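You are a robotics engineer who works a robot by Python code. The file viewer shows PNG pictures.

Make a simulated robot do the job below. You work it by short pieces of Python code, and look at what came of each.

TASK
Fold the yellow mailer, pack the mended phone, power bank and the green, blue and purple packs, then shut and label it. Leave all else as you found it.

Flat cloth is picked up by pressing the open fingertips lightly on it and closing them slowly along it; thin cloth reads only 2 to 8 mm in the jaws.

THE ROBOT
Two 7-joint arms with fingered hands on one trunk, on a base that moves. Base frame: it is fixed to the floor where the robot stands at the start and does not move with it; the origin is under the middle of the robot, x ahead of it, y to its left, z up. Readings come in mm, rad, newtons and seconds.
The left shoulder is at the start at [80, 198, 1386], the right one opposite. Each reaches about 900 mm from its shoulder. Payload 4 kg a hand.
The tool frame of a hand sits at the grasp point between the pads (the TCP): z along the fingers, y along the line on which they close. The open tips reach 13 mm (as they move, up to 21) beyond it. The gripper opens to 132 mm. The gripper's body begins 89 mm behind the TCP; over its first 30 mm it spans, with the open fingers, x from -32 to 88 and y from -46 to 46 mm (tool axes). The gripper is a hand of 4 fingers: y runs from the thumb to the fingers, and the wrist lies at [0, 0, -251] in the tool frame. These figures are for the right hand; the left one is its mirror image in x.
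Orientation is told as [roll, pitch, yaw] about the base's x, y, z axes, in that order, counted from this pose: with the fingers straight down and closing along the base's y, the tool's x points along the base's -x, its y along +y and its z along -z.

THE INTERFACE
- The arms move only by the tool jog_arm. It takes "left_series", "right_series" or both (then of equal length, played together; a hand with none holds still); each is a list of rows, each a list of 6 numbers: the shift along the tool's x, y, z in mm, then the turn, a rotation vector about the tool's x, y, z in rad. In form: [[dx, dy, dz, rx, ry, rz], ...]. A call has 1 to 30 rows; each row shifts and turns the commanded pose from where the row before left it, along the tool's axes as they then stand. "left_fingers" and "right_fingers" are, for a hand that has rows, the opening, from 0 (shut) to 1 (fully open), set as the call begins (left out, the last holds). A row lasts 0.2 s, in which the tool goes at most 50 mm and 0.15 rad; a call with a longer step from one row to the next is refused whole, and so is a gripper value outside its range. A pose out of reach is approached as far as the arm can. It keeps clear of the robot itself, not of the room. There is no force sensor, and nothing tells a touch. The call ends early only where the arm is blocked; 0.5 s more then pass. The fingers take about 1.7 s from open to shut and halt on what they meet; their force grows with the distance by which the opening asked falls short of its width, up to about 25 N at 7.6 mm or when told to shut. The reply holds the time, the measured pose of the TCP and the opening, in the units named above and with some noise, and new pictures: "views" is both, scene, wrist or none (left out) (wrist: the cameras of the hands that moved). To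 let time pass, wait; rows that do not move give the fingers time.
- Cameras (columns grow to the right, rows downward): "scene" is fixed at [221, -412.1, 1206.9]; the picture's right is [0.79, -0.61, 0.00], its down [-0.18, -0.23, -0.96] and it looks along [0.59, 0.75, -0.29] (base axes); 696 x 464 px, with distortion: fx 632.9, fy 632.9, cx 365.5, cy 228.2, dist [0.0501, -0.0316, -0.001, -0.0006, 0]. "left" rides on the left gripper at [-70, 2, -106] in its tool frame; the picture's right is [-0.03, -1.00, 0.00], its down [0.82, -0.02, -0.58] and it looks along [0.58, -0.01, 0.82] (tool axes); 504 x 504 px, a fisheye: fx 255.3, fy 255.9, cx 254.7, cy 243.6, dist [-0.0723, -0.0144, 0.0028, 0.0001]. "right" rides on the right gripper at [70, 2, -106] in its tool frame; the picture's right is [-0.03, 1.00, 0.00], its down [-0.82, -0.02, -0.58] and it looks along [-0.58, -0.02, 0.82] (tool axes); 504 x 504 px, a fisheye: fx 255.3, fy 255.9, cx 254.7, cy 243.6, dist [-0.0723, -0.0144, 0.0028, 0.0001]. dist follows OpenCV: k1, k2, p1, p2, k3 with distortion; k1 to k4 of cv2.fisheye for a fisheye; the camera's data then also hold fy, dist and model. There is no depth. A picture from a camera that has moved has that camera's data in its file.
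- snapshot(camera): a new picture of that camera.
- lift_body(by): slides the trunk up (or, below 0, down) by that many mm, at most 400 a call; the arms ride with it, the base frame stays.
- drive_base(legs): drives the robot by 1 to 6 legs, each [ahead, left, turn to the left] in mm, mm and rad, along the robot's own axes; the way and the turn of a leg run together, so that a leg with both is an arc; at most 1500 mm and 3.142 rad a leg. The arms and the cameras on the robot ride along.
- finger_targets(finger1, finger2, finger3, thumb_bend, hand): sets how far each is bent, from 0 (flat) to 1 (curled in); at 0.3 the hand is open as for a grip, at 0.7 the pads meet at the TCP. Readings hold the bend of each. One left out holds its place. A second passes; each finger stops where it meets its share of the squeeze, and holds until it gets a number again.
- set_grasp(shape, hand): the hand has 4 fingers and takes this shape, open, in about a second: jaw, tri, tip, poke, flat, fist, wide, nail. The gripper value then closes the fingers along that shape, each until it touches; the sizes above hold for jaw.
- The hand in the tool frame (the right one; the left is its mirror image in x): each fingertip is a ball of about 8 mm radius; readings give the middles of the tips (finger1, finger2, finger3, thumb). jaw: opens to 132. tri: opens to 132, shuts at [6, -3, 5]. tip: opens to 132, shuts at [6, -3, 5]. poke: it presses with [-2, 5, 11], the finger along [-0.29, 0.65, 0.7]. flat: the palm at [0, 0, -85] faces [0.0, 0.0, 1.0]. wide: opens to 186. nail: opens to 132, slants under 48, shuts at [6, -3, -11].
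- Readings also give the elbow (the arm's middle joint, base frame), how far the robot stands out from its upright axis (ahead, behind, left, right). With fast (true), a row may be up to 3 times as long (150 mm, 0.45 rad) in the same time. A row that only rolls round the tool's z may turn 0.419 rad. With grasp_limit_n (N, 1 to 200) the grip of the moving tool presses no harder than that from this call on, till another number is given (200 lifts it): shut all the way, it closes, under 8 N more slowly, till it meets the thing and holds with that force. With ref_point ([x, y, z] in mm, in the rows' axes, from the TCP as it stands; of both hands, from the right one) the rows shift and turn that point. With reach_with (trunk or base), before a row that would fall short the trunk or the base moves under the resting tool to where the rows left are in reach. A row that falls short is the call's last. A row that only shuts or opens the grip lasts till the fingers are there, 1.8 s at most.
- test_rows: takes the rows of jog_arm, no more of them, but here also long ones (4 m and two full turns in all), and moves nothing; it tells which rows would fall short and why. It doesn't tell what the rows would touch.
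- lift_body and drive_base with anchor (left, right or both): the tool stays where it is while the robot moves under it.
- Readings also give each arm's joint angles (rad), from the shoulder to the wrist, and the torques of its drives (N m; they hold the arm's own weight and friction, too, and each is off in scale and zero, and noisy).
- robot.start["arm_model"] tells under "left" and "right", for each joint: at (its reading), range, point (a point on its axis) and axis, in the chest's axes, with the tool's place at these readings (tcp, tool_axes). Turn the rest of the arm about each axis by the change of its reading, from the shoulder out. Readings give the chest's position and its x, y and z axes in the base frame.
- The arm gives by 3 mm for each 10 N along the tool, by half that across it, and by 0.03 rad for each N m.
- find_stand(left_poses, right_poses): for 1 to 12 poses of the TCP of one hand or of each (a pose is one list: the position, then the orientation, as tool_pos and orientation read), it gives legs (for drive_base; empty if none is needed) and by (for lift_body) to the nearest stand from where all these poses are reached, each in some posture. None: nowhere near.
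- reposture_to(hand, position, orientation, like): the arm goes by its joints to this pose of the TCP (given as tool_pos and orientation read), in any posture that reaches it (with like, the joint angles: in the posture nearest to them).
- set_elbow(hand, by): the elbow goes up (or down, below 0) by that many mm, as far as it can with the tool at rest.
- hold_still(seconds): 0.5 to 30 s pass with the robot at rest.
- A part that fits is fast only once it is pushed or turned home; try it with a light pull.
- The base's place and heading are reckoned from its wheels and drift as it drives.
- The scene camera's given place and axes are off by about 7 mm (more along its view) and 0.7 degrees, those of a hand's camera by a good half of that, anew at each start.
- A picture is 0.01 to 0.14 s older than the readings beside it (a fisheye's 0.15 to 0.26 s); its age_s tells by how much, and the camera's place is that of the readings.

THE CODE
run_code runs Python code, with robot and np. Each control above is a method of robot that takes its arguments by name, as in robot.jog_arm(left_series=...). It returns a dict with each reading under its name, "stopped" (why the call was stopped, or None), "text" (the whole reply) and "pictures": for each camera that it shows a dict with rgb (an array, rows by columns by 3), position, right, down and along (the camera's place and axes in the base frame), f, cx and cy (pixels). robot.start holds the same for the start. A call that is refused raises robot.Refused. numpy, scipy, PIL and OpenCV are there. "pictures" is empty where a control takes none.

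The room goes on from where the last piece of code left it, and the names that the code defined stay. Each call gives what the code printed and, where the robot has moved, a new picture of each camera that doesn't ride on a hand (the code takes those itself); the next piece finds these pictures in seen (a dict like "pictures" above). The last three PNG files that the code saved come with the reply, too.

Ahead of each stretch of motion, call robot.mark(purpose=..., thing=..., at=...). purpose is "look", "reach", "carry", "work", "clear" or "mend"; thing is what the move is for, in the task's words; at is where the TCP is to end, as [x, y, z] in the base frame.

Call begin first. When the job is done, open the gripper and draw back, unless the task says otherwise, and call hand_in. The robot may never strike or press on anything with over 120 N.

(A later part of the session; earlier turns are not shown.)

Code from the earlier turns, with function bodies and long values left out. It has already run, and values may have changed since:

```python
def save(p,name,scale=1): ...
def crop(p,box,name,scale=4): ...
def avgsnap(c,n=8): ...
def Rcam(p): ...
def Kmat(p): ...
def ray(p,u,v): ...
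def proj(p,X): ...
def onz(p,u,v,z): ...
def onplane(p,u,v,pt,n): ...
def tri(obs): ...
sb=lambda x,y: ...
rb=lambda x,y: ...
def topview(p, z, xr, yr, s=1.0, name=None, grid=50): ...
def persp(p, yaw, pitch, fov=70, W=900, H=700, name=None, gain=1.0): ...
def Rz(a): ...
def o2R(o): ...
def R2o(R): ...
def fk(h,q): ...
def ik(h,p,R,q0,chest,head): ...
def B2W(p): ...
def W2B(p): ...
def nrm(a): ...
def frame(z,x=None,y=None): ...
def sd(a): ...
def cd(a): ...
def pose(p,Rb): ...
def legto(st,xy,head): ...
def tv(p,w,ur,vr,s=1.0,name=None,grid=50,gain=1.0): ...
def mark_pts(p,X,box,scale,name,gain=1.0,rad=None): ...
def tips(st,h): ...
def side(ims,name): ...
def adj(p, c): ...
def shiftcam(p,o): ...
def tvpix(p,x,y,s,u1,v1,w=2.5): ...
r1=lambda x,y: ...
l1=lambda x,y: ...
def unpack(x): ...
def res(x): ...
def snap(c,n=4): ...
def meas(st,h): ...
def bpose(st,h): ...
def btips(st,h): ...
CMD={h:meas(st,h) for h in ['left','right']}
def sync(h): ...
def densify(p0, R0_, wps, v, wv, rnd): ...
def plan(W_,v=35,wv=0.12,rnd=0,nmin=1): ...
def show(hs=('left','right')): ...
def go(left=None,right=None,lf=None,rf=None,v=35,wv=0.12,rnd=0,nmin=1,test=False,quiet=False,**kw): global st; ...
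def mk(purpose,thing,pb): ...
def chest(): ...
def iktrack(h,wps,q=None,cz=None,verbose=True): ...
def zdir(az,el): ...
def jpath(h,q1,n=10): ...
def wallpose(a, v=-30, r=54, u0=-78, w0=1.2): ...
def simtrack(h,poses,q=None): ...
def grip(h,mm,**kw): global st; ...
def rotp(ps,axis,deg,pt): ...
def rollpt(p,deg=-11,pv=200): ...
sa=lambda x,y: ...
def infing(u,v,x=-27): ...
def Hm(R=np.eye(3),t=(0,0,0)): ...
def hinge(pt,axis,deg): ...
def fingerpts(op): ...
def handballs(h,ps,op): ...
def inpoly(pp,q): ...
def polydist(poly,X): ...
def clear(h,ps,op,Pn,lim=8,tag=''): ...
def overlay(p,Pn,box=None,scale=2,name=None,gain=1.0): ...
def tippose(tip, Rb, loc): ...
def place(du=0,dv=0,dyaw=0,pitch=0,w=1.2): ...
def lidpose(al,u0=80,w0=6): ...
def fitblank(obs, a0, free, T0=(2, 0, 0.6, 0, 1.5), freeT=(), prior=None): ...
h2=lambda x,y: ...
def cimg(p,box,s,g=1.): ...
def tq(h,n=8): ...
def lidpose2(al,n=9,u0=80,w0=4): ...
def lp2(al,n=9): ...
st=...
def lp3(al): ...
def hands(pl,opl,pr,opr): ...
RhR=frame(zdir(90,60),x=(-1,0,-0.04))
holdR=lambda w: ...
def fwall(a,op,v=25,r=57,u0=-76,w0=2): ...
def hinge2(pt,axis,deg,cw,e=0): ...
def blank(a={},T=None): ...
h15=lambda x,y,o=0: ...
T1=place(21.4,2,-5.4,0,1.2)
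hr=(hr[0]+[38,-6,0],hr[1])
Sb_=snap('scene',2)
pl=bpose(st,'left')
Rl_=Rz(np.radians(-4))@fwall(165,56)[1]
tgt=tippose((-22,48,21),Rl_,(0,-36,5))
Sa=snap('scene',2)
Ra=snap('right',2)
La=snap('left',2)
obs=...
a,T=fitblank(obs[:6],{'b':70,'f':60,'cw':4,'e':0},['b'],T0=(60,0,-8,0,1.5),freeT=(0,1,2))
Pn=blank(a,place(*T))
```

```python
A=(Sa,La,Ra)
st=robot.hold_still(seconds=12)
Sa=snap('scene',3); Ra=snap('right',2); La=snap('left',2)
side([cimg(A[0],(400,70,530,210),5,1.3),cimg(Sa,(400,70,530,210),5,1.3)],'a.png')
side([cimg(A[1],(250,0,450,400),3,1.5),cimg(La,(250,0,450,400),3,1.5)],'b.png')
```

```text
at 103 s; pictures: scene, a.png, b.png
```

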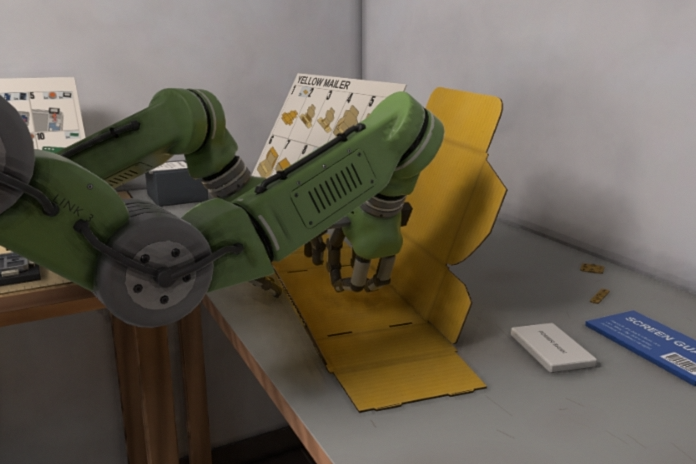

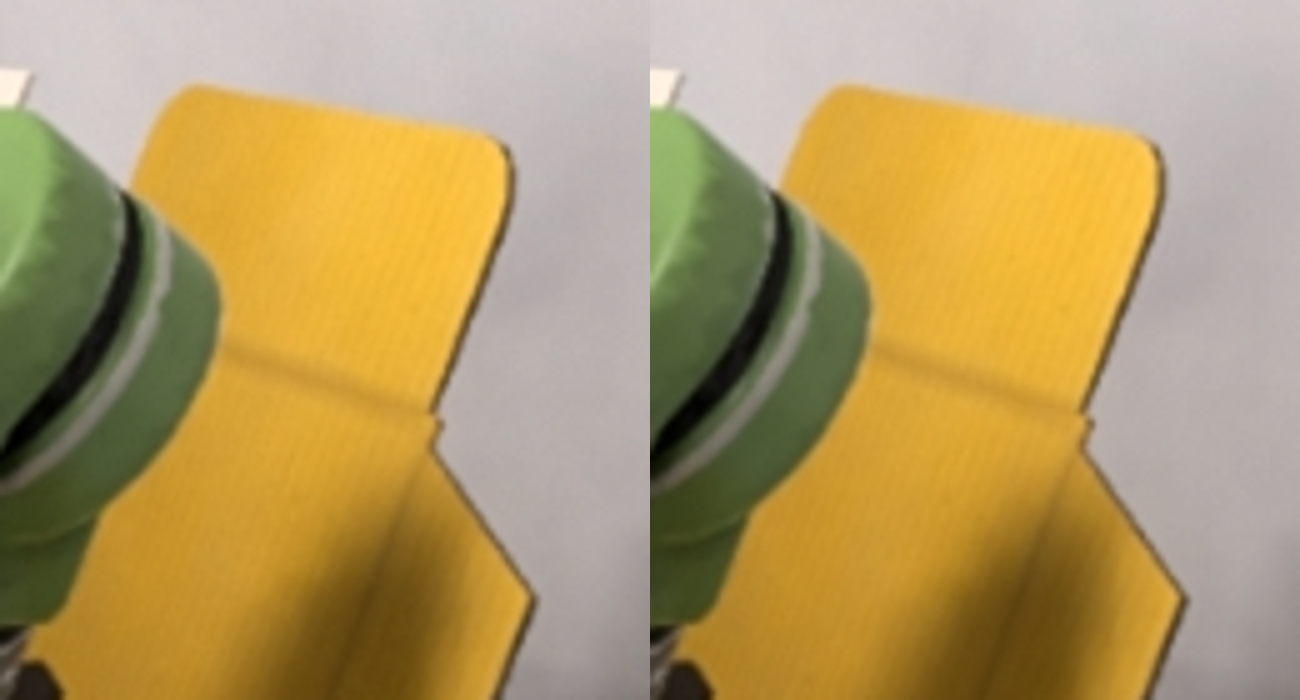

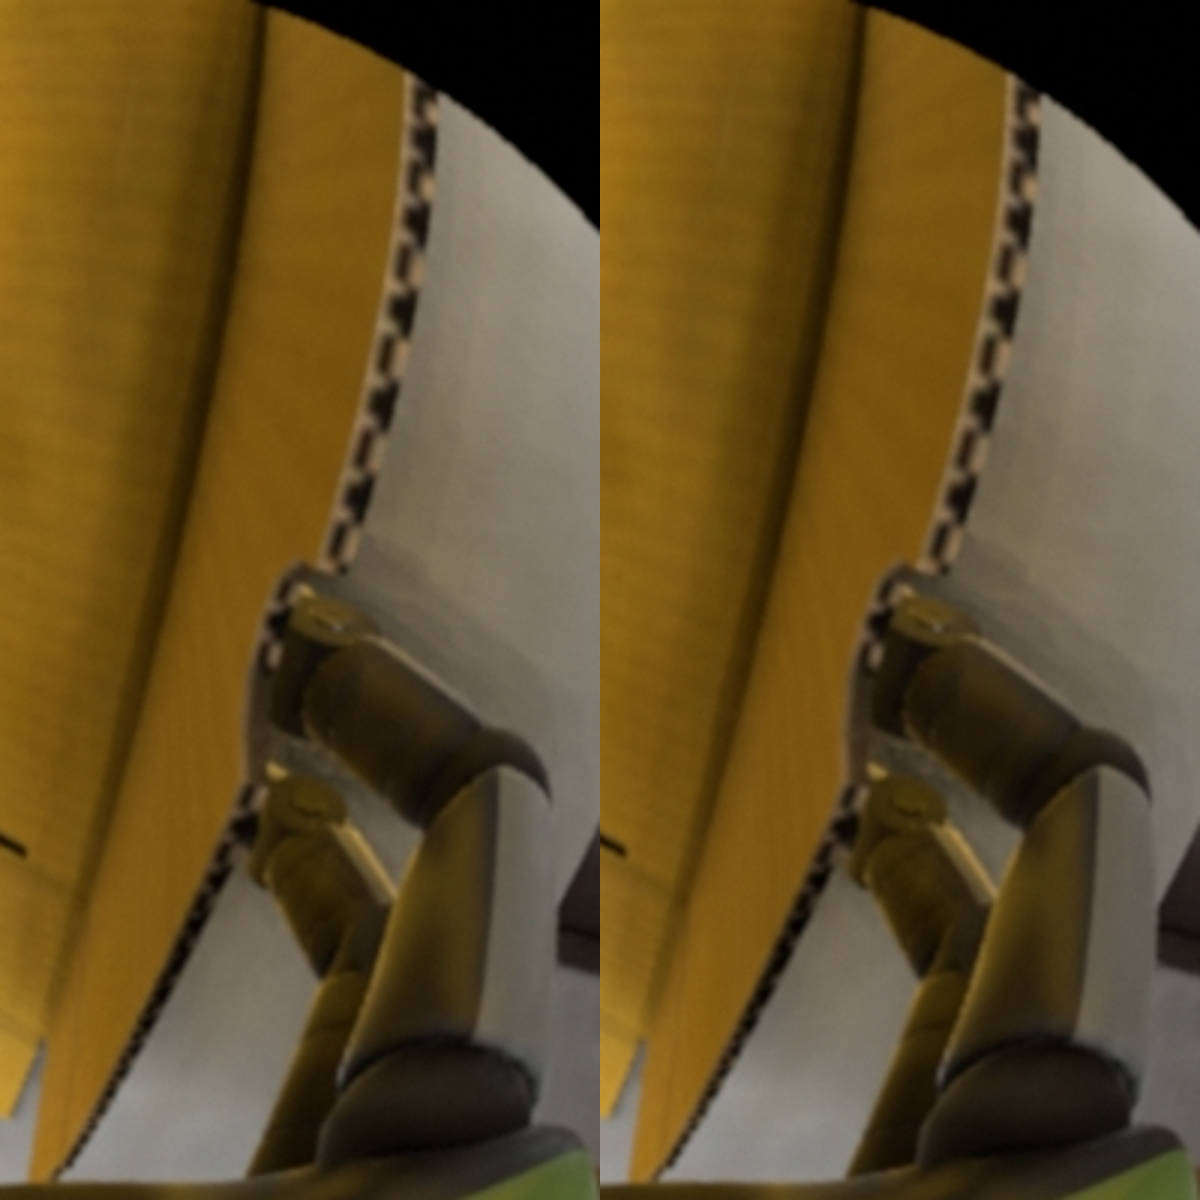

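```python
TB=[66.2,-2.7,-9.3,0,1.5]
def Lc(ps,T=None):
    T=TB if T is None else T; R=Rz(np.radians(T[2])); return R@np.array(ps[0],float)+[T[0],T[1],0],R@ps[1]
def toL(p,T=None):
    T=TB if T is None else T; return (np.array(p,float)-[T[0],T[1],0])@Rz(np.radians(T[2]))
def fw(a,op=56,v=50,r=65):
    el=np.interp(a,[67,180],[56,62]); Rb=frame(zdir(0,el),x=(0,1,0))
    tip=np.array([-77-r*cd(a)-9*sd(a),v,3.5+r*sd(a)-9*cd(a)])
    return Lc(tippose(tip,Rb,(0,-8-op/2,5)))
hR=lambda w:Lc(tippose((14,-22,w),frame(zdir(90,58),x=(-1,0,0)),(18,-5,5)))
A_={'b':70,'cw':4}
for a in (64,90,110,130,150,164):
    Pn=blank(dict(A_,f=a),place(*TB)); clear('left',fw(a),56,Pn,8,a); clear('right',hR(10),0,Pn,8); print('    ',hands(fw(a),56,hR(10),0))
iktrack('left',[fw(a) for a in (64,120,164)]); iktrack('right',[hR(10)]);
```

```text
64 left [-11.  61.  82.] f:tip-y+x:-2
 right [ 94. -28.  17.] base:tip-y+x:-2 TABLE:tip-y+x:0
     hands R:prox+y+x L:tip+y-x 65
90 left [17. 56. 92.] f:tip-y-x:-2
 right [ 94. -28.  17.] base:tip-y+x:-2 TABLE:tip-y+x:0
     hands R:prox+y+x L:tip+y-x 48
110 left [40. 52. 91.] f:tip-y+x:-2
 right [ 94. -28.  17.] base:tip-y+x:-2 TABLE:tip-y+x:0
     hands R:prox+y+x L:tip+y-x 36
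130 left [61. 49. 82.] f:tip-y-x:-2
 right [ 94. -28.  17.] base:tip-y+x:-2 TABLE:tip-y+x:0
     hands R:prox+y+x L:tip+y-x 29
150 left [78. 46. 66.] f:tip-y+x:-2
 right [ 94. -28.  17.] base:tip-y+x:-2 TABLE:tip-y+x:0
     hands R:prox+y-x L:tip+y-x 27
164 left [86. 45. 52.] f:tip-y+x:-2
 right [ 94. -28.  17.] base:tip-y+x:-2 TABLE:tip-y+x:0
     hands R:prox+y-x L:dist+y-x 25
left [-11.  61.  82.] [-0.33 -0.64  0.97  1.8   0.51 -1.88  0.74] 0.0 0.0 elbow [-412.  173.  158.] wrist [-150.   83.  291.]
left [51. 51. 87.] [-0.29 -0.38  0.99  1.54  0.57 -1.96  0.75] 0.0 0.0 elbow [-342.  151.  167.] wrist [-78.  72. 302.]
left [86. 45. 52.] [-0.28 -0.22  0.89  1.37  0.54 -1.87  0.7 ] 0.0 0.0 elbow [-311.  144.  166.] wrist [-33.  64. 272.]
right [ 94. -28.  17.] [-0.14  0.34  0.26  1.3   1.26 -2.1  -0.42] 0.0 0.0 elbow [-224. -201.  164.] wrist [  73. -159.  230.]
at 103 s; pictures: none, as the robot has not moved
```

```python
mk('mend','yellow mailer front wall',fw(62)[0])
pl=bpose(st,'left')
go(left=[(pl[0]+[-9,5,18],pl[1]),fw(60)],right=[hR(22),hR(12)],v=15,rnd=6,quiet=True)
go(left=[fw(63)],right=[hR(-1)],v=6)
print(st['right_joint torques'],btips(st,'right'))
mk('work','yellow mailer front wall',fw(162)[0])
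go(left=[fw(a) for a in list(range(70,161,10))+[162]],v=11,wv=0.1)
print(toL(btips(st,'left')),st['left_joint torques'])
Sa=snap('scene',2); Ra=snap('right',2); La=snap('left',2)
Pn=blank(dict(A_,f=160),place(*TB))
overlay(Sa,Pn,None,2,'a.png',1.3); side([overlay(La,Pn,None,1.5,None,1.2),overlay(Ra,Pn,None,1.5,None,1.2)],'b.png')
```

```text
left tcp [-12.9  60.2  80.9] z [ 0.55 -0.08 -0.83] x [0.16 0.99 0.  ] err [-0.9 -0.6 -0.7] 0.009 w 55.8 q [-0.33 -0.64  0.98  1.78  0.5  -1.89  0.74]
right tcp [ 93.2 -29.2  15.6] z [ 0.09  0.52 -0.85] x [-0.99  0.16 -0.01] err [-1.3 -1.2  9.7] 0.015 w 0.0 q [-0.14  0.34  0.26  1.3   1.24 -2.09 -0.45]
t 106.6 chest [155.5, 337.7, 1289.0] stopped None
[-1.49, 9.54, 3.92, 3.25, -1.16, -0.44, 0.13] [[ 76.25 -17.11  14.66]
 [112.3  -26.22  13.42]
 [111.51 -32.11  10.28]
 [ 75.05 -26.97  10.92]]
left tcp [78.3 47.3 65.7] z [ 0.46 -0.07 -0.89] x [0.16 0.99 0.  ] err [-6.9  2.5 11.8] 0.022 w 55.6 q [-0.27 -0.24  0.96  1.33  0.57 -1.93  0.72]
t 109.5 chest [151.4, 338.8, 1289.3] stopped None
[[ 37.52  32.97  77.16]
 [ 38.65  69.07  78.14]
 [-27.6   69.39  45.56]
 [-23.02  32.37  47.03]] [0.91, 5.29, 3.74, -0.87, -0.24, 1.4, -0.07]
at 109 s; pictures: scene, a.png, b.png
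```

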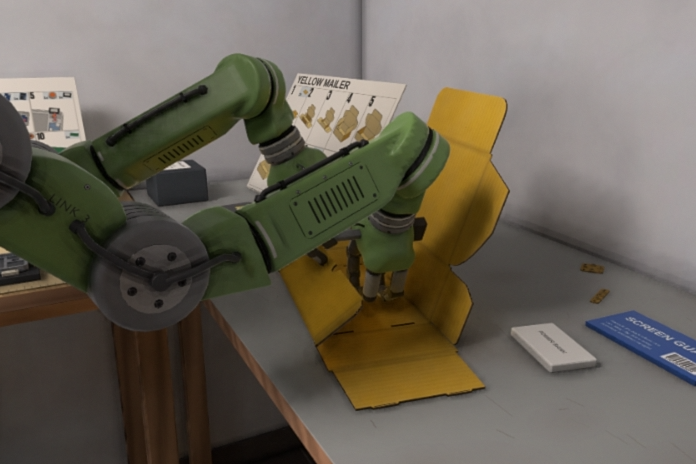

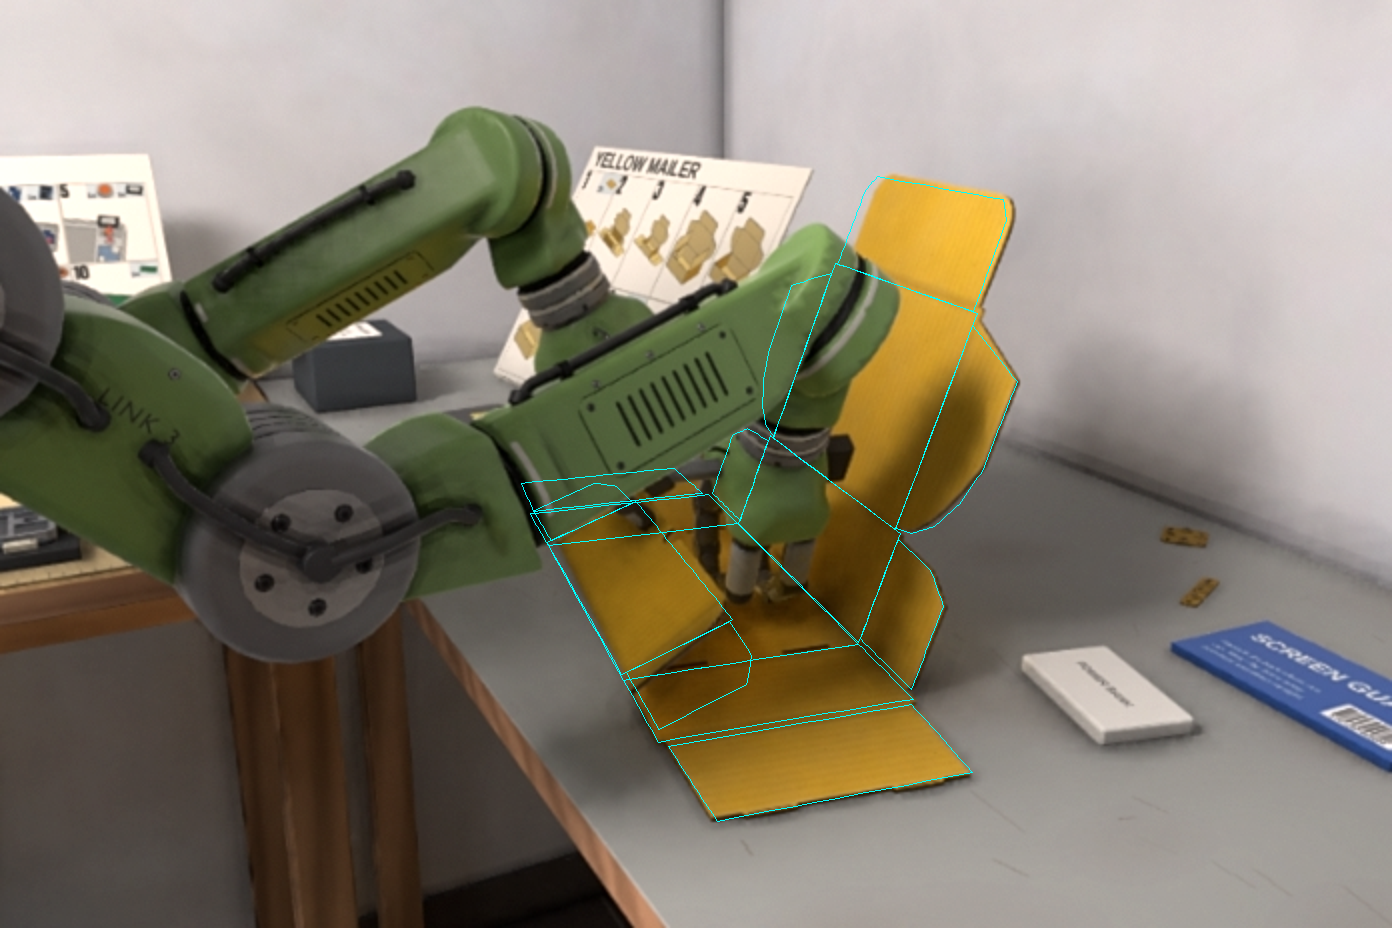

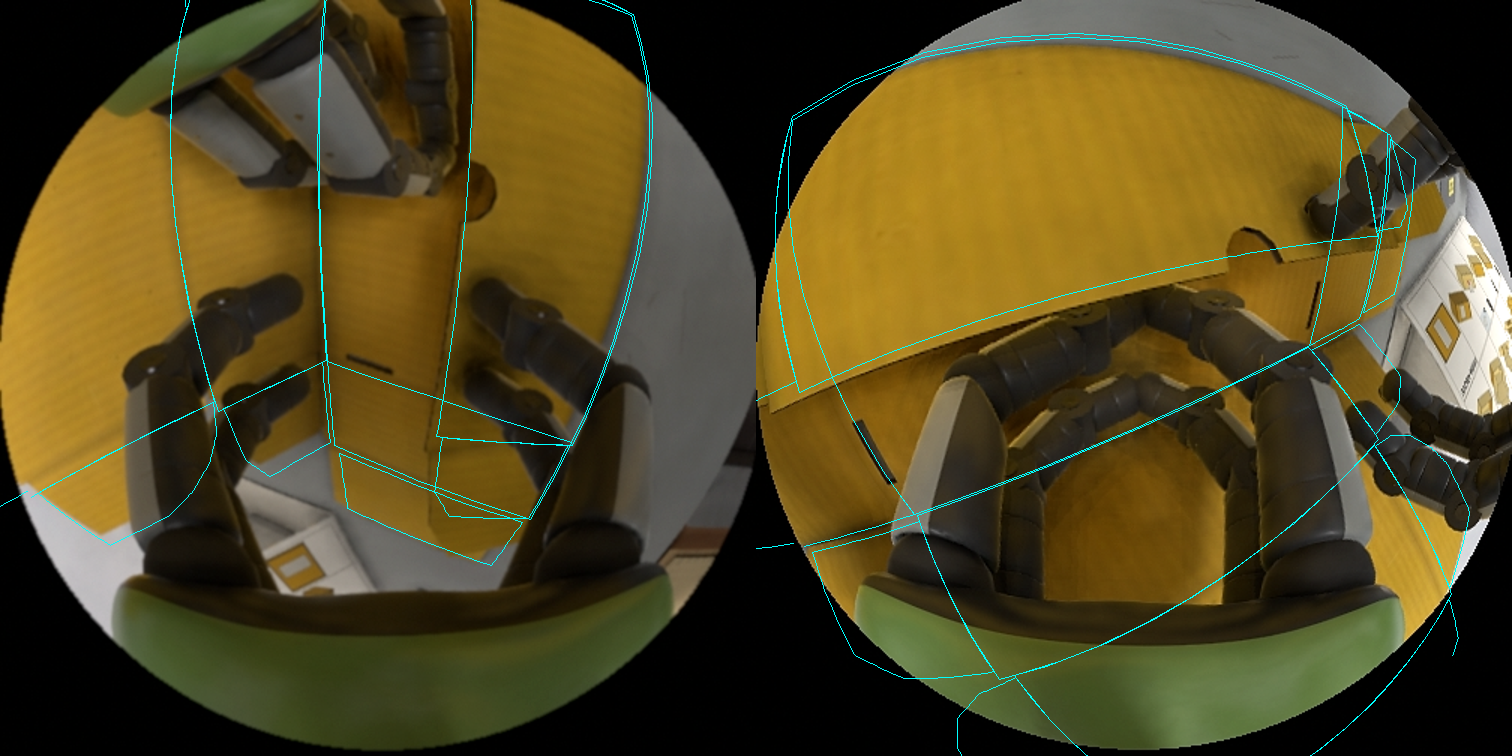

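```python
a,T=fitblank([(Ra,'f',5,*h15(772,412,756)),(Ra,'f',4,*h15(1228,272,756)),(Ra,'f',3,*h15(1282,262,756)),(Sa,'iR',1,*h2(714,819)),(Sa,'iR',2,*h2(970,774)),(Sa,'lid',3,*h2(983,310)),(Sa,'efR',1,*h2(632,691))],dict(A_,f=150),['f','b','efR'],T0=TB,freeT=(0,1,2))
mk('clear','yellow mailer front wall',fw(72)[0])
go(left=[fw(a) for a in list(range(150,71,-10))+[72]],v=12,wv=0.1)
Sa=snap('scene',2); Ra=snap('right',2); La=snap('left',2)
Pn=blank(dict(A_,f=80),place(*TB))
overlay(Sa,Pn,None,2,'a.png',1.3); side([overlay(La,Pn,None,1.5,None,1.2),overlay(Ra,Pn,None,1.5,None,1.2)],'b.png')
```

```text
{'b': 70.5, 'cw': 4.0, 'f': 147.4, 'efR': -21.6} [ 70.3  -5.6 -10.7   0.    1.5] res [ 0.8  0.5  1.3 -0.6 -1.4  0.1 -0.5  1.7  1.3  1.5 -0.3  2.  -1.2  0.7]
left tcp [-3.7 58.8 85.8] z [ 0.55 -0.08 -0.83] x [0.16 0.99 0.01] err [-0.5 -0.5 -0.9] 0.011 w 56.6 q [-0.32 -0.62  1.03  1.74  0.52 -1.91  0.74]
t 112.0 chest [154.8, 338.2, 1286.7] stopped None
at 112 s; pictures: scene, a.png, b.png
```

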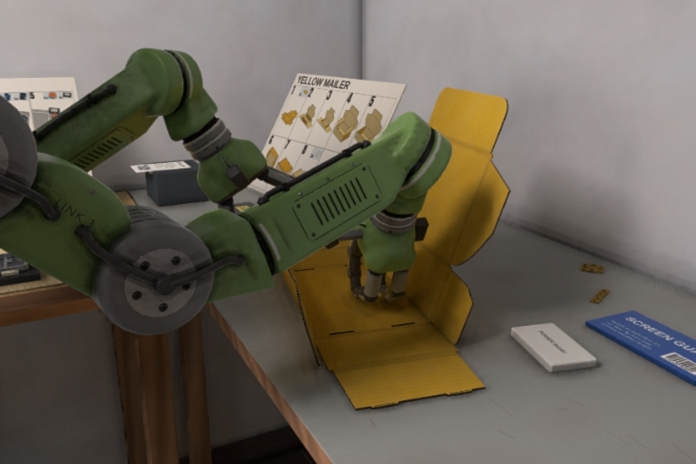

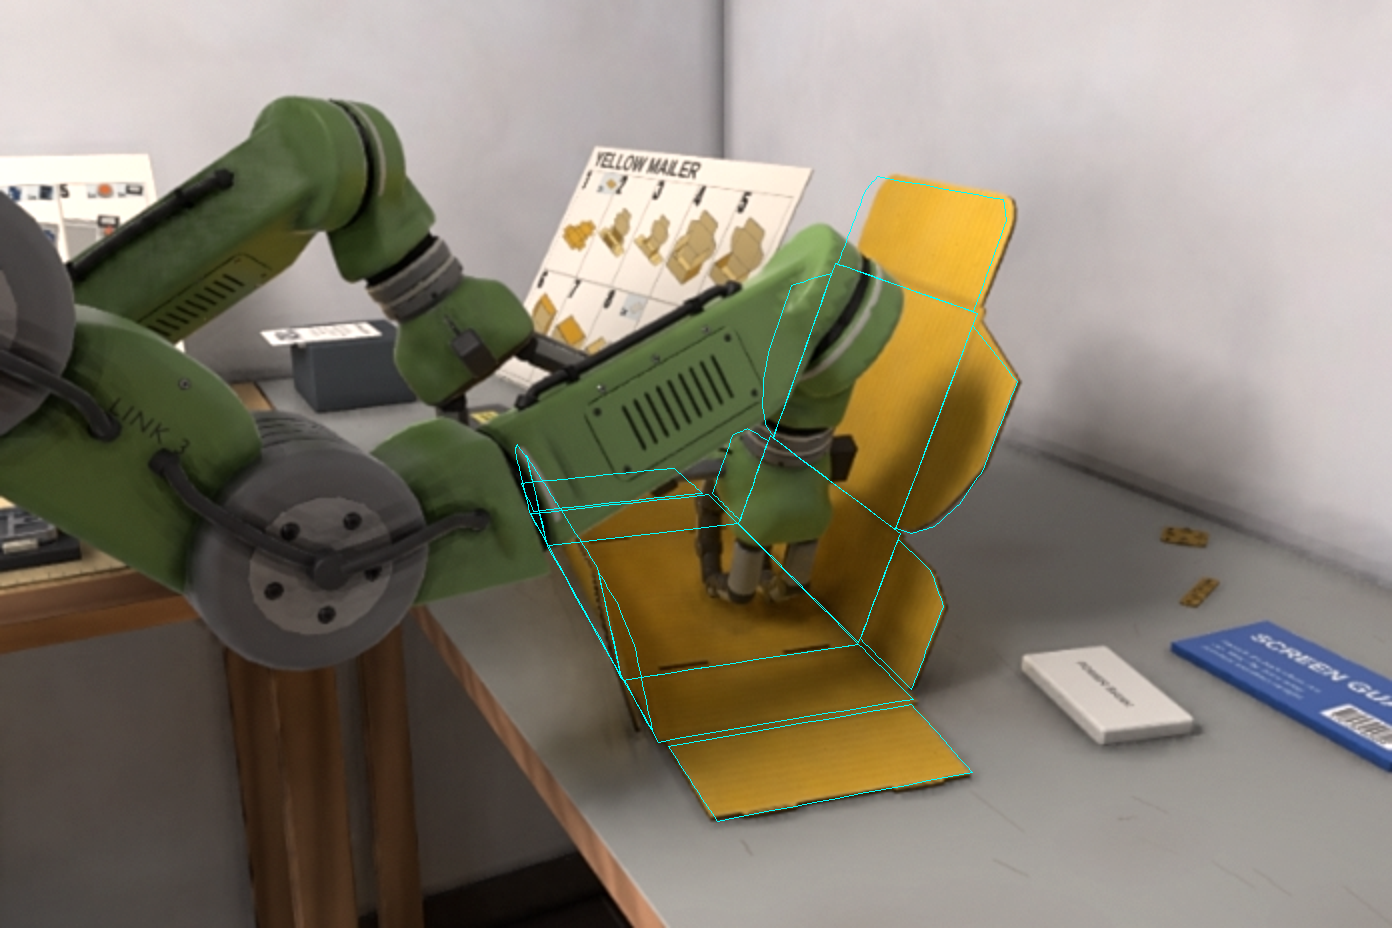

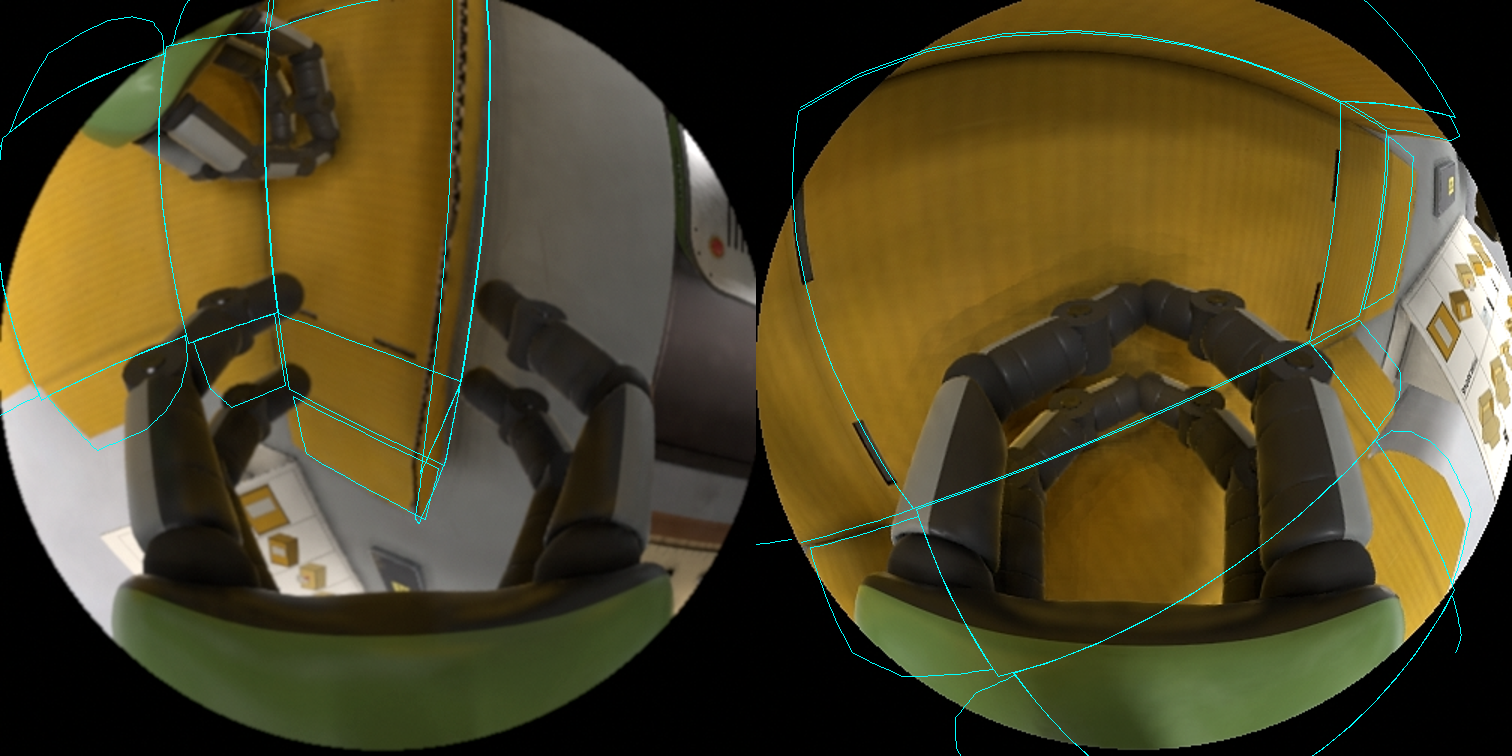

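```python
TB=[69.5,-5,-10.5,0,1.5]
def fpinch(a,v=35,h=47,el=None):
    el=a-2 if el is None else el
    Rb=frame(zdir(0,el),x=(0,1,0)); return tippose((-77-h*cd(a),v,2.5+h*sd(a)),Rb,(0,0,3))
pz=Lc(fpinch(78,el=74))
iktrack('left',[pz,Lc(fpinch(88,el=76),[15,0,0])])
mk('reach','yellow mailer front wall',pz[0])
go(left=[pz],lf=40,v=14,wv=0.09)
grip('left',0); print(st['left_fingertips'])
# right hand up and out to behind the back ear, left squares the blank
RE=frame(zdir(90,22),y=(1,0,0))
hr=hR(10); up=(hr[0]+[0,-18,45],hr[1])
mk('clear','yellow mailer base',(60,-200,125))
go(right=[hR(14),up,((70,-170,125),frame(zdir(85,45),x=(-0.7,0,0.7)))],v=32,wv=0.13,rnd=12)
sync('right')
T2=[15,0,0,0,1.5]
mk('carry','yellow mailer',Lc(fpinch(88,el=76),T2)[0])
go(left=[Lc(fpinch(83,el=75),[45,-2,-5]),Lc(fpinch(88,el=76),T2)],v=14,wv=0.05)
Sa=snap('scene',2); Ra=snap('right',2); La=snap('left',2)
Pn=blank(dict(A_,f=88),place(*T2))
overlay(Sa,Pn,None,2,'a.png',1.3); side([overlay(La,Pn,None,1.5,None,1.2),overlay(Ra,Pn,None,1.5,None,1.2)],'b.png')
```

```text
left [-10.  45.  51.] [-0.33 -0.47  1.16  1.36  0.76 -2.23  0.93] 0.0 0.0 elbow [-349.  150.  182.] wrist [-78.  58. 293.]
left [-64.  35.  52.] [-0.44 -0.66  1.27  1.43  0.74 -2.31  1.25] 0.0 0.0 elbow [-384.  159.  188.] wrist [-125.   35.  296.]
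left tcp [-11.4  46.3  52. ] z [ 0.27 -0.04 -0.96] x [0.18 0.98 0.  ] err [-1.1  0.9  0.6] 0.007 w 39.1 q [-0.33 -0.48  1.17  1.36  0.75 -2.24  0.94]
t 113.4 chest [154.9, 338.0, 1286.7] stopped None
left width 0.1 None
[[-18.0, 6.1, 4.2], [17.9, 6.6, 3.7], [18.0, -6.3, 4.2], [-18.5, -5.9, 5.1]]
right tcp [  69.  -170.1  127.1] z [ 0.06  0.7  -0.71] x [-0.81  0.45  0.38] err [-1.  -0.1  2.1] 0.008 w 0.0 q [ 0.26  0.16  0.78  1.1   2.02 -2.69  0.37]
t 118.0 chest [157.8, 337.2, 1286.8] stopped None
left tcp [-65.3  35.7  53.3] z [ 0.24  0.01 -0.97] x [-0.    1.    0.01] err [-0.9  0.7  0.9] 0.008 w 0.1 q [-0.45 -0.69  1.29  1.43  0.72 -2.29  1.25]
t 120.3 chest [158.3, 335.4, 1290.2] stopped None
at 120 s; pictures: scene, a.png, b.png
```

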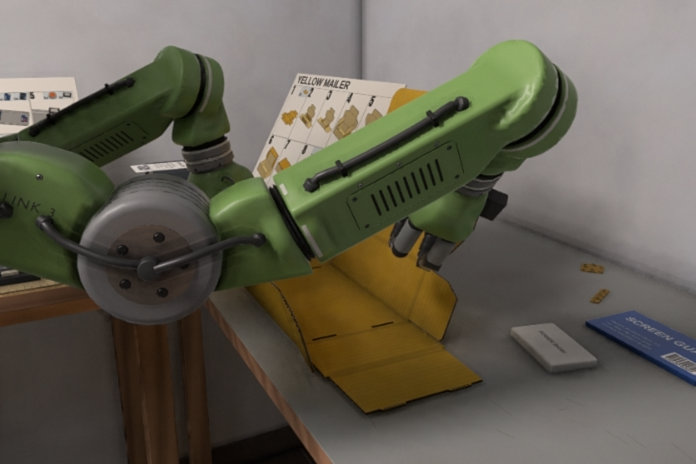

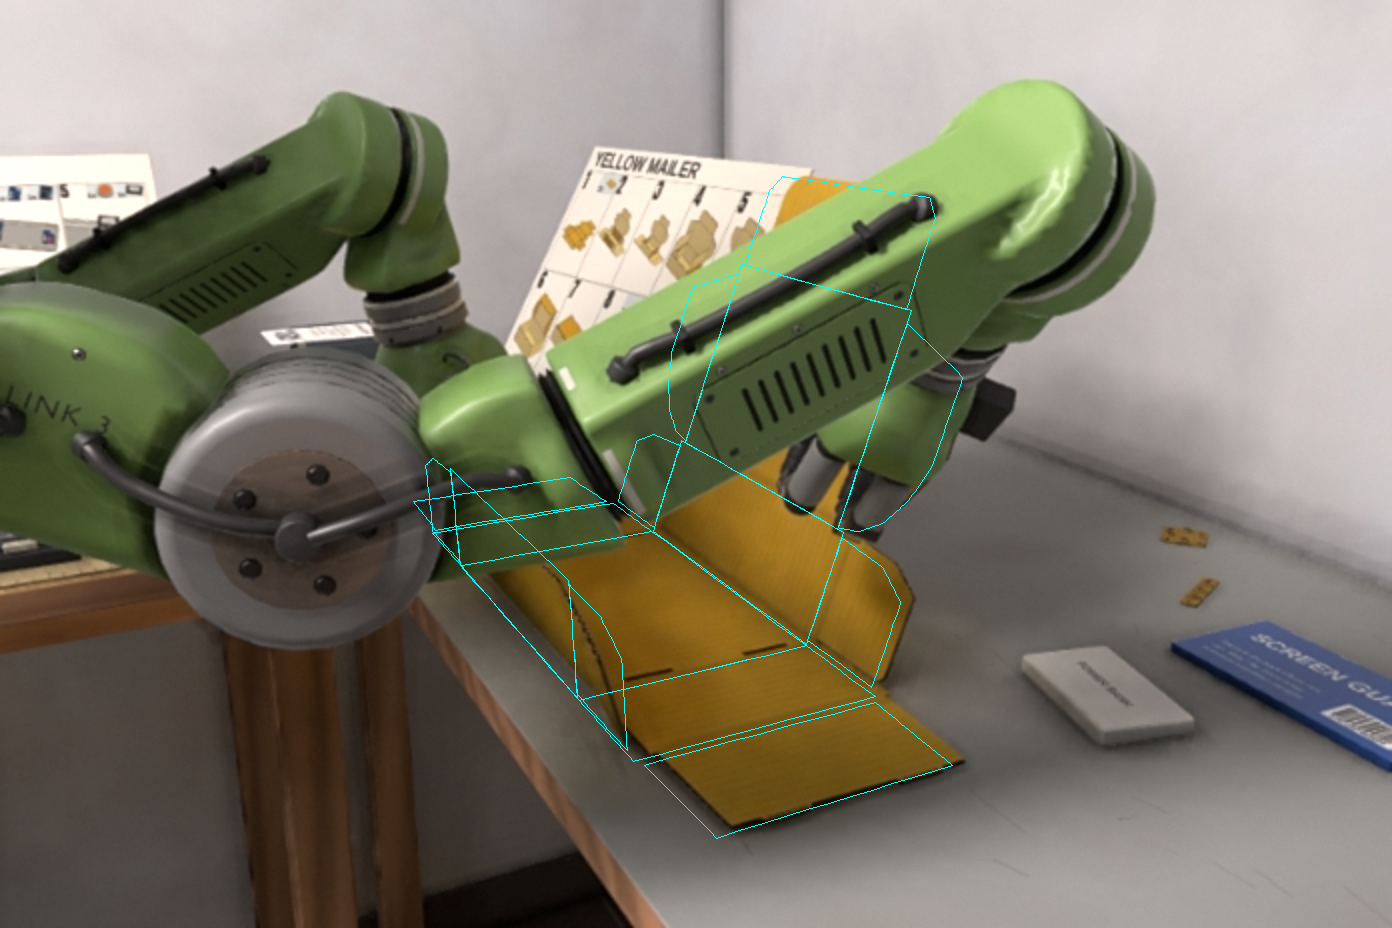

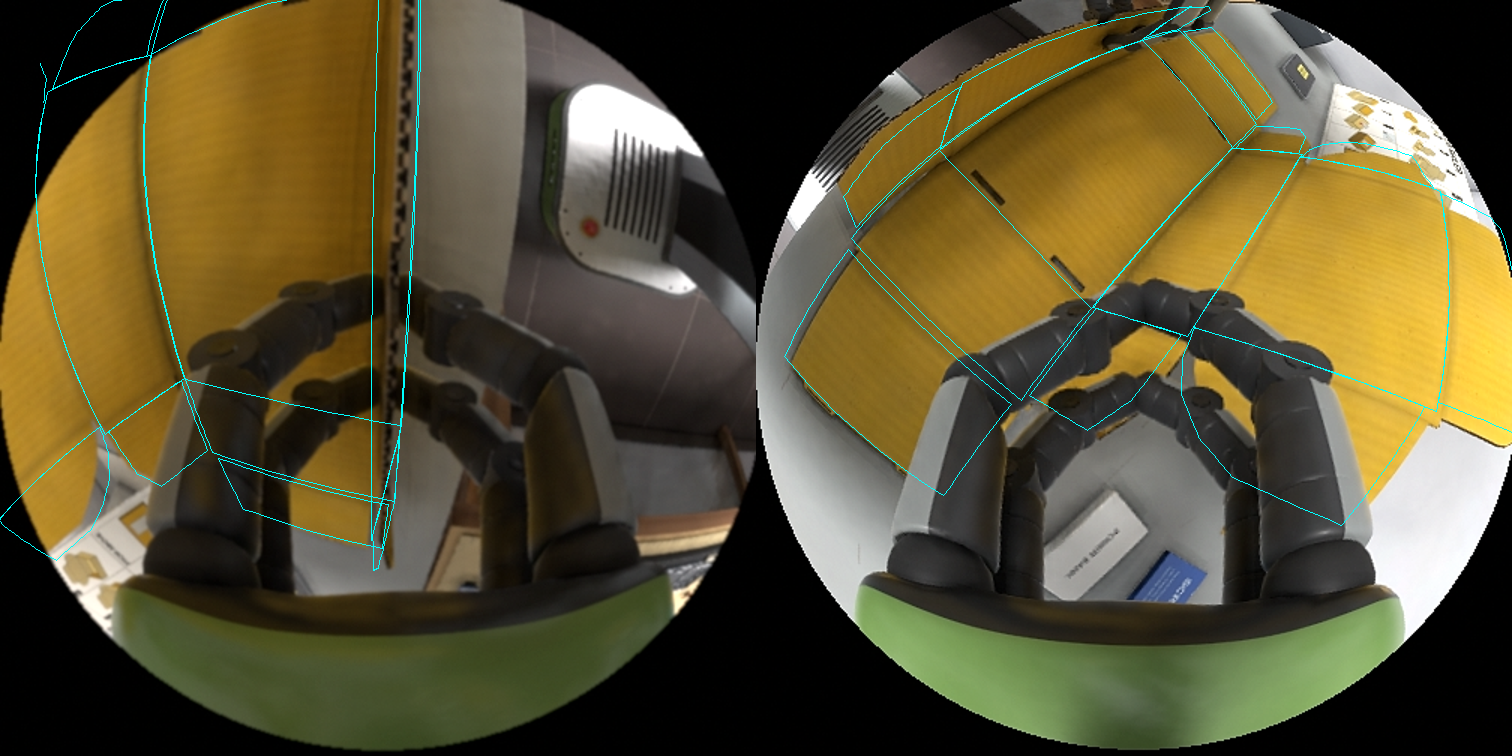

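```python
obs=[(Sa,'iR',1,*h2(729,825)),(Sa,'iR',2,*h2(965,762)),(Sa,'ebR',1,*h2(885,679)),(Sa,'ebR',2,*h2(914,598)),(Sa,'f',5,*h2(548,566)),(Ra,'iR',1,*h15(790,367,756)),(Ra,'lid',3,*h15(1440,428,756)),(La,'base',2,*h15(185,378)),(Ra,'base',0,*h15(943,155,756)),(Ra,'sR',1,*h15(853,251,756))]
a,T=fitblank(obs,dict(A_,f=76),['f','b'],T0=T2,freeT=(0,1,2,3,4))
TB=[T[0],T[1],T[2],0,1.5]; A_=dict(a); A_['efR']=-8
Pn=blank(a,place(*T))
overlay(Sa,Pn,None,2,'a.png',1.3); side([overlay(La,Pn,None,1.5,None,1.2),overlay(Ra,Pn,None,1.5,None,1.2)],'b.png')
```

```text
{'b': 70.2, 'cw': 4.0, 'f': 72.0} [21.2 -2.5  0.  -1.3  8.3] res [ 0.8  0.   0.3 -1.5 -0.8  1.3 -0.1 -0.4  0.6  7.1 -2.7  0.7 -1.1 -0.6
 -5.7 -0.1  0.4 -0.5 -0.3 -3.9]
at 120 s; pictures: a.png, b.png
```

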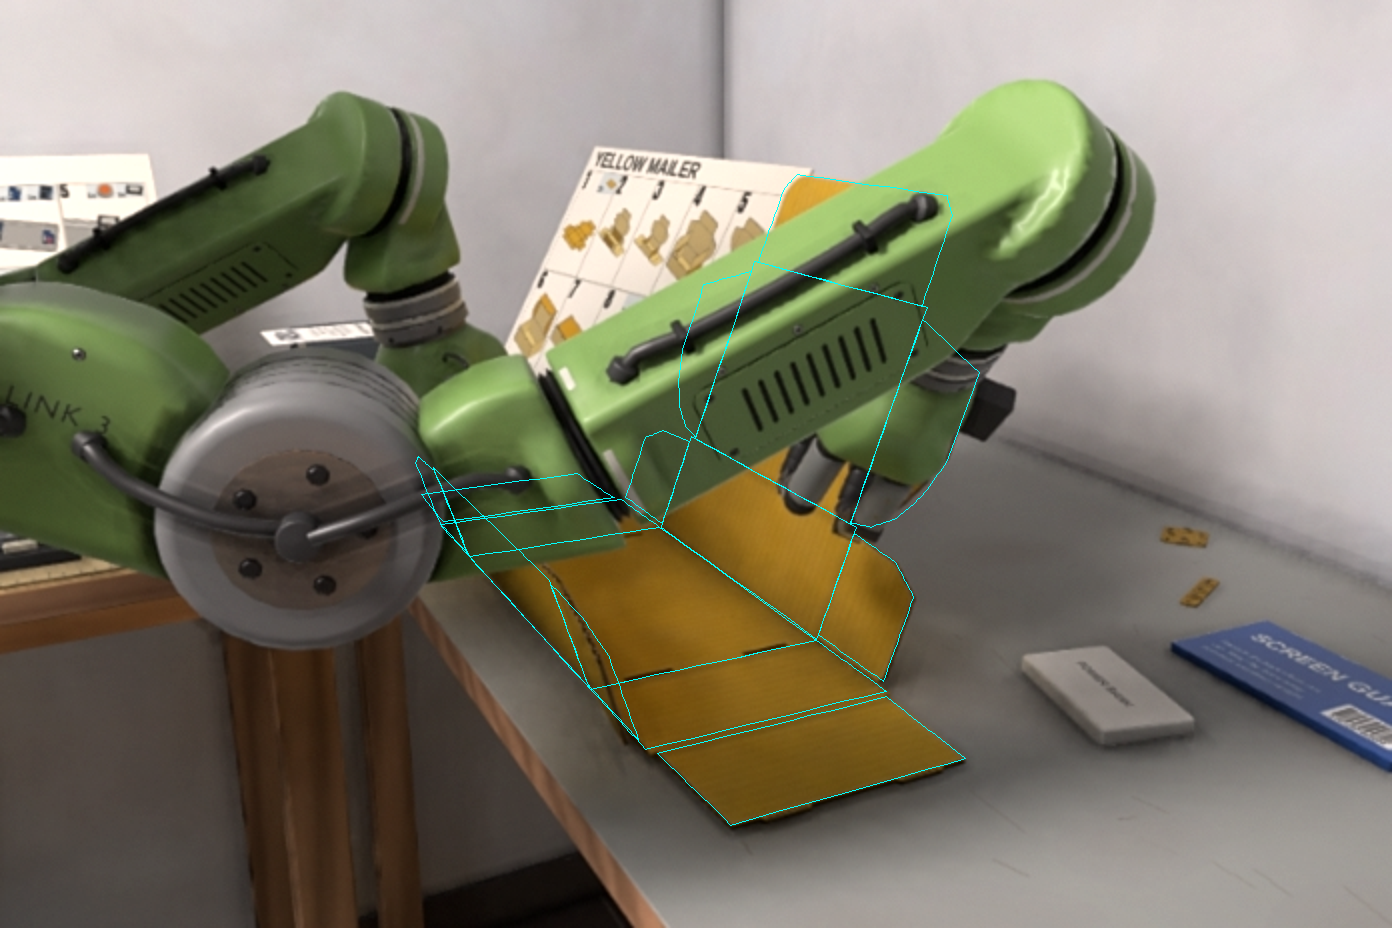

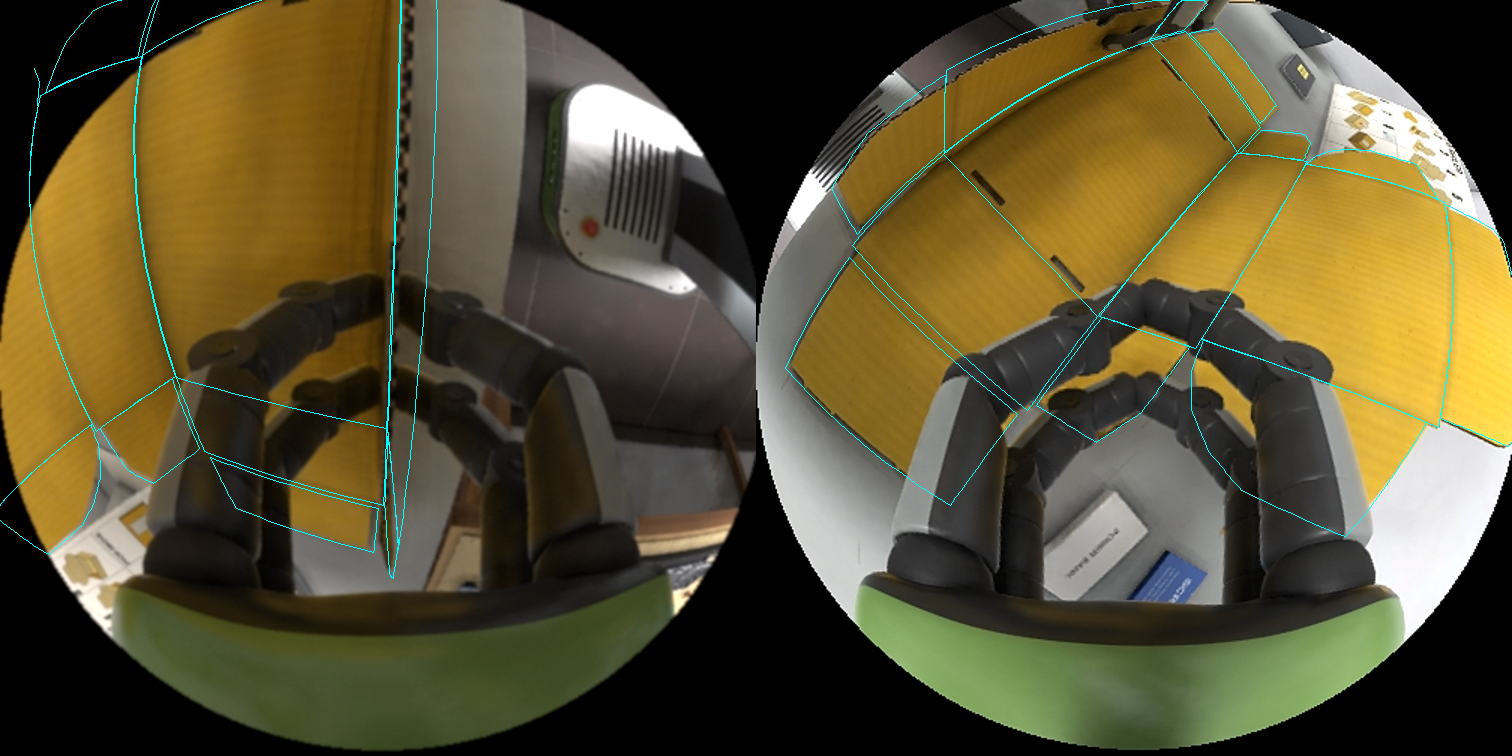

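```python
TB=[21,-2.5,0,0,1.5]; A_={'b':70,'f':77,'cw':4}
def earpose(h,fb,phi,op,uc,d=52,el=13,yaw=0,wt=47):
    # h: hand ; fb=+1 back ear, -1 front ear ; pushing fingers are those on the box-inner side
    s=-1 if h=='right' else 1
    az=(90-yaw) if h=='right' else (-90+yaw)
    Rb=frame(zdir(az,el),x=(0,0,1 if h=='right' else -1))
    tip=np.array([uc-fb*d*sd(phi)+fb*9*cd(phi),s*(119+d*cd(phi)+9*sd(phi)),wt])
    sy=-fb*np.sign(Rb[0,1])
    return tippose(tip,Rb,(0,sy*(8+op/2),5))
def earpinch(h,fb,op,uw,vt=96,el=13,wt=47):
    s=-1 if h=='right' else 1
    Rb=frame(zdir(90 if h=='right' else -90,el),x=(0,0,1 if h=='right' else -1)); sy=fb*np.sign(Rb[0,1])
    return tippose((uw+fb*9,s*vt,wt),Rb,(0,sy*(8+op/2),5))
EB=[earpose('right',1,p,76,uc,d,yaw=y) for p,uc,d,y in [(-25,92,58,20),(0,90,56,18),(25,86,54,14),(50,86,52,10),(75,88,50,5),(100,90,48,0),(125,90,44,0)]]
for w,p,b in zip(EB,(0,10,30,50,75,100,125),(70,76,80,80,76,70,68)): clear('right',w,76,blank(dict(A_,ebR=p,b=b)),8,p)
pb=earpinch('right',1,12,78,92); clear('right',pb,12,blank(dict(A_,ebR=160,b=90)),8)
EF=[earpose('right',-1,p,76,uc,d,yaw=y) for p,uc,d,y in [(-32,-88,58,0),(-10,-88,56,0),(20,-86,54,0),(50,-85,52,0),(75,-85,50,0),(100,-85,48,0),(125,-85,46,0)]]
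for w,p in zip(EF,(-8,0,25,50,75,100,125)): clear('right',w,76,blank(dict(A_,efR=p,ebR=90,b=78,f=82)),8,p)
pf=earpinch('right',-1,14,-84,86); clear('right',pf,14,blank(dict(A_,efR=160,f=82,ebR=90)),8); print(hands(bpose(st,'left'),0,Lc(pf),14))
iktrack('right',[Lc(w) for w in EB[::2]+[pb]+EF[::2]+[pf]]);
```

```text
0 right [ 166. -188.   48.] ebR:mid-y-x:7
10 right [ 141. -194.   48.] ebR:dist-y+x:3
30 right [ 115. -188.   48.] ebR:tip-y+x:1
50 right [  96. -172.   48.] ebR:tip-y+x:-4
75 right [  87. -149.   48.] ebR:tip-y+x:-5
100 right [  87. -124.   48.] ebR:tip-y+x:-3
125 right [  95. -106.   48.] ebR:tip-y-x:0
 right [ 73. -97.  48.] b:tip+y-x:-1 lid:tip+y+x:7 ebR:tip-y+x:-4 wR:cam:-4
-8 right [-172. -168.   48.] 
0 right [-153. -177.   48.] efR:dist+y+x:8
25 right [-122. -178.   48.] efR:tip+y+x:2
50 right [ -97. -164.   48.] efR:tip+y+x:-4
75 right [ -85. -146.   48.] efR:tip+y+x:-4
100 right [ -82. -124.   48.] efR:tip+y+x:-4
125 right [ -88. -105.   48.] efR:tip+y+x:-3
 right [-78. -91.  48.] f:tip-y+x:-4 efR:tip+y-x:-4
hands R:tip+y+x L:mid+y-x 85
right [ 187. -191.   48.] [ 0.36  0.74  0.08  0.45  1.93 -1.84  0.29] 0.0 0.0 elbow [-159. -321.  229.] wrist [ 103. -421.  105.]
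right [ 136. -190.   48.] [ 0.39  0.53  0.25  0.59  2.01 -2.05  0.46] 0.0 0.0 elbow [-193. -315.  201.] wrist [  77. -428.  105.]
right [ 108. -152.   48.] [ 0.33  0.51  0.28  0.58  2.07 -2.19  0.52] 0.0 0.0 elbow [-189. -301.  201.] wrist [  87. -396.  105.]
right [ 116. -109.   48.] [ 0.24  0.65  0.17  0.49  2.04 -2.16  0.44] 0.0 0.0 elbow [-162. -286.  218.] wrist [ 116. -353.  105.]
right [ 94. -99.  48.] [ 0.23  0.46  0.3   0.64  2.07 -2.18  0.54] 0.0 0.0 elbow [-192. -277.  193.] wrist [  94. -344.  105.]
right [-151. -171.   48.] [ 0.64 -0.75  1.66  0.32  2.38 -2.86  0.75] 0.3 0.0 elbow [-371. -251.  242.] wrist [-151. -416.  105.]
right [-101. -180.   48.] [ 0.58 -0.49  1.47  0.3   2.34 -2.75  0.73] 0.0 0.0 elbow [-336. -271.  228.] wrist [-101. -425.  105.]
right [ -64. -148.   48.] [ 0.45 -0.4   1.34  0.38  2.21 -2.51  0.62] 0.0 0.0 elbow [-321. -267.  216.] wrist [ -64. -393.  105.]
right [ -67. -107.   48.] [ 0.35 -0.5   1.36  0.48  2.13 -2.35  0.56] 0.0 0.0 elbow [-338. -252.  210.] wrist [ -67. -352.  105.]
right [-57. -93.  48.] [ 0.31 -0.47  1.33  0.49  2.1  -2.28  0.53] 0.0 0.0 elbow [-333. -250.  208.] wrist [ -57. -338.  105.]
at 120 s; pictures: none, as the robot has not moved
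```

```python
lp=Lc(fpinch(88,el=76),T2); lp=(lp[0]+[0,0,-10],lp[1])
e0=Lc(EB[0])
mk('reach','yellow mailer back right ear',e0[0])
go(left=[lp],right=[((75,-232,105),frame(zdir(80,30),x=(-0.3,0,1))),(e0[0]+[-15,-55,12],e0[1]),e0],rf=76,v=30,wv=0.14,rnd=15)
Ra=snap('right',2)
mk('work','yellow mailer back right ear',Lc(EB[-1])[0])
go(right=[Lc(w) for w in EB[1:]],v=14,wv=0.1,rnd=8)
Sa=snap('scene',2); Rb_=snap('right',2); La=snap('left',2)
Pn=blank(dict(A_,ebR=125),place(*TB))
overlay(Sa,Pn,None,2,'a.png',1.3); side([overlay(Ra,blank(A_,place(*TB)),None,1.5,None,1.2),overlay(Rb_,Pn,None,1.5,None,1.2)],'b.png'); overlay(La,Pn,None,1.5,'c.png',1.2)
```

```text
left tcp [-65.9  35.4  49.8] z [ 0.24  0.01 -0.97] x [0.   1.   0.01] err [-1.6  0.4  7.4] 0.008 w 0.1 q [-0.45 -0.68  1.28  1.43  0.7  -2.26  1.23]
right tcp [ 187.6 -191.5   47.4] z [ 0.33  0.92 -0.23] x [0.08 0.21 0.97] err [ 0.3 -0.9 -0.7] 0.003 w 75.8 q [ 0.36  0.81  0.06  0.34  1.92 -1.82  0.22]
t 123.9 chest [155.4, 337.6, 1290.6] stopped None
right tcp [ 116.5 -109.    46.4] z [-0.    0.98 -0.22] x [0.   0.22 0.98] err [ 0.7 -0.5 -1.7] 0.007 w 76.8 q [ 0.24  0.69  0.19  0.38  2.02 -2.14  0.38]
t 126.8 chest [156.8, 338.0, 1290.5] stopped None
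at 127 s; pictures: scene, a.png, b.png, c.png
```

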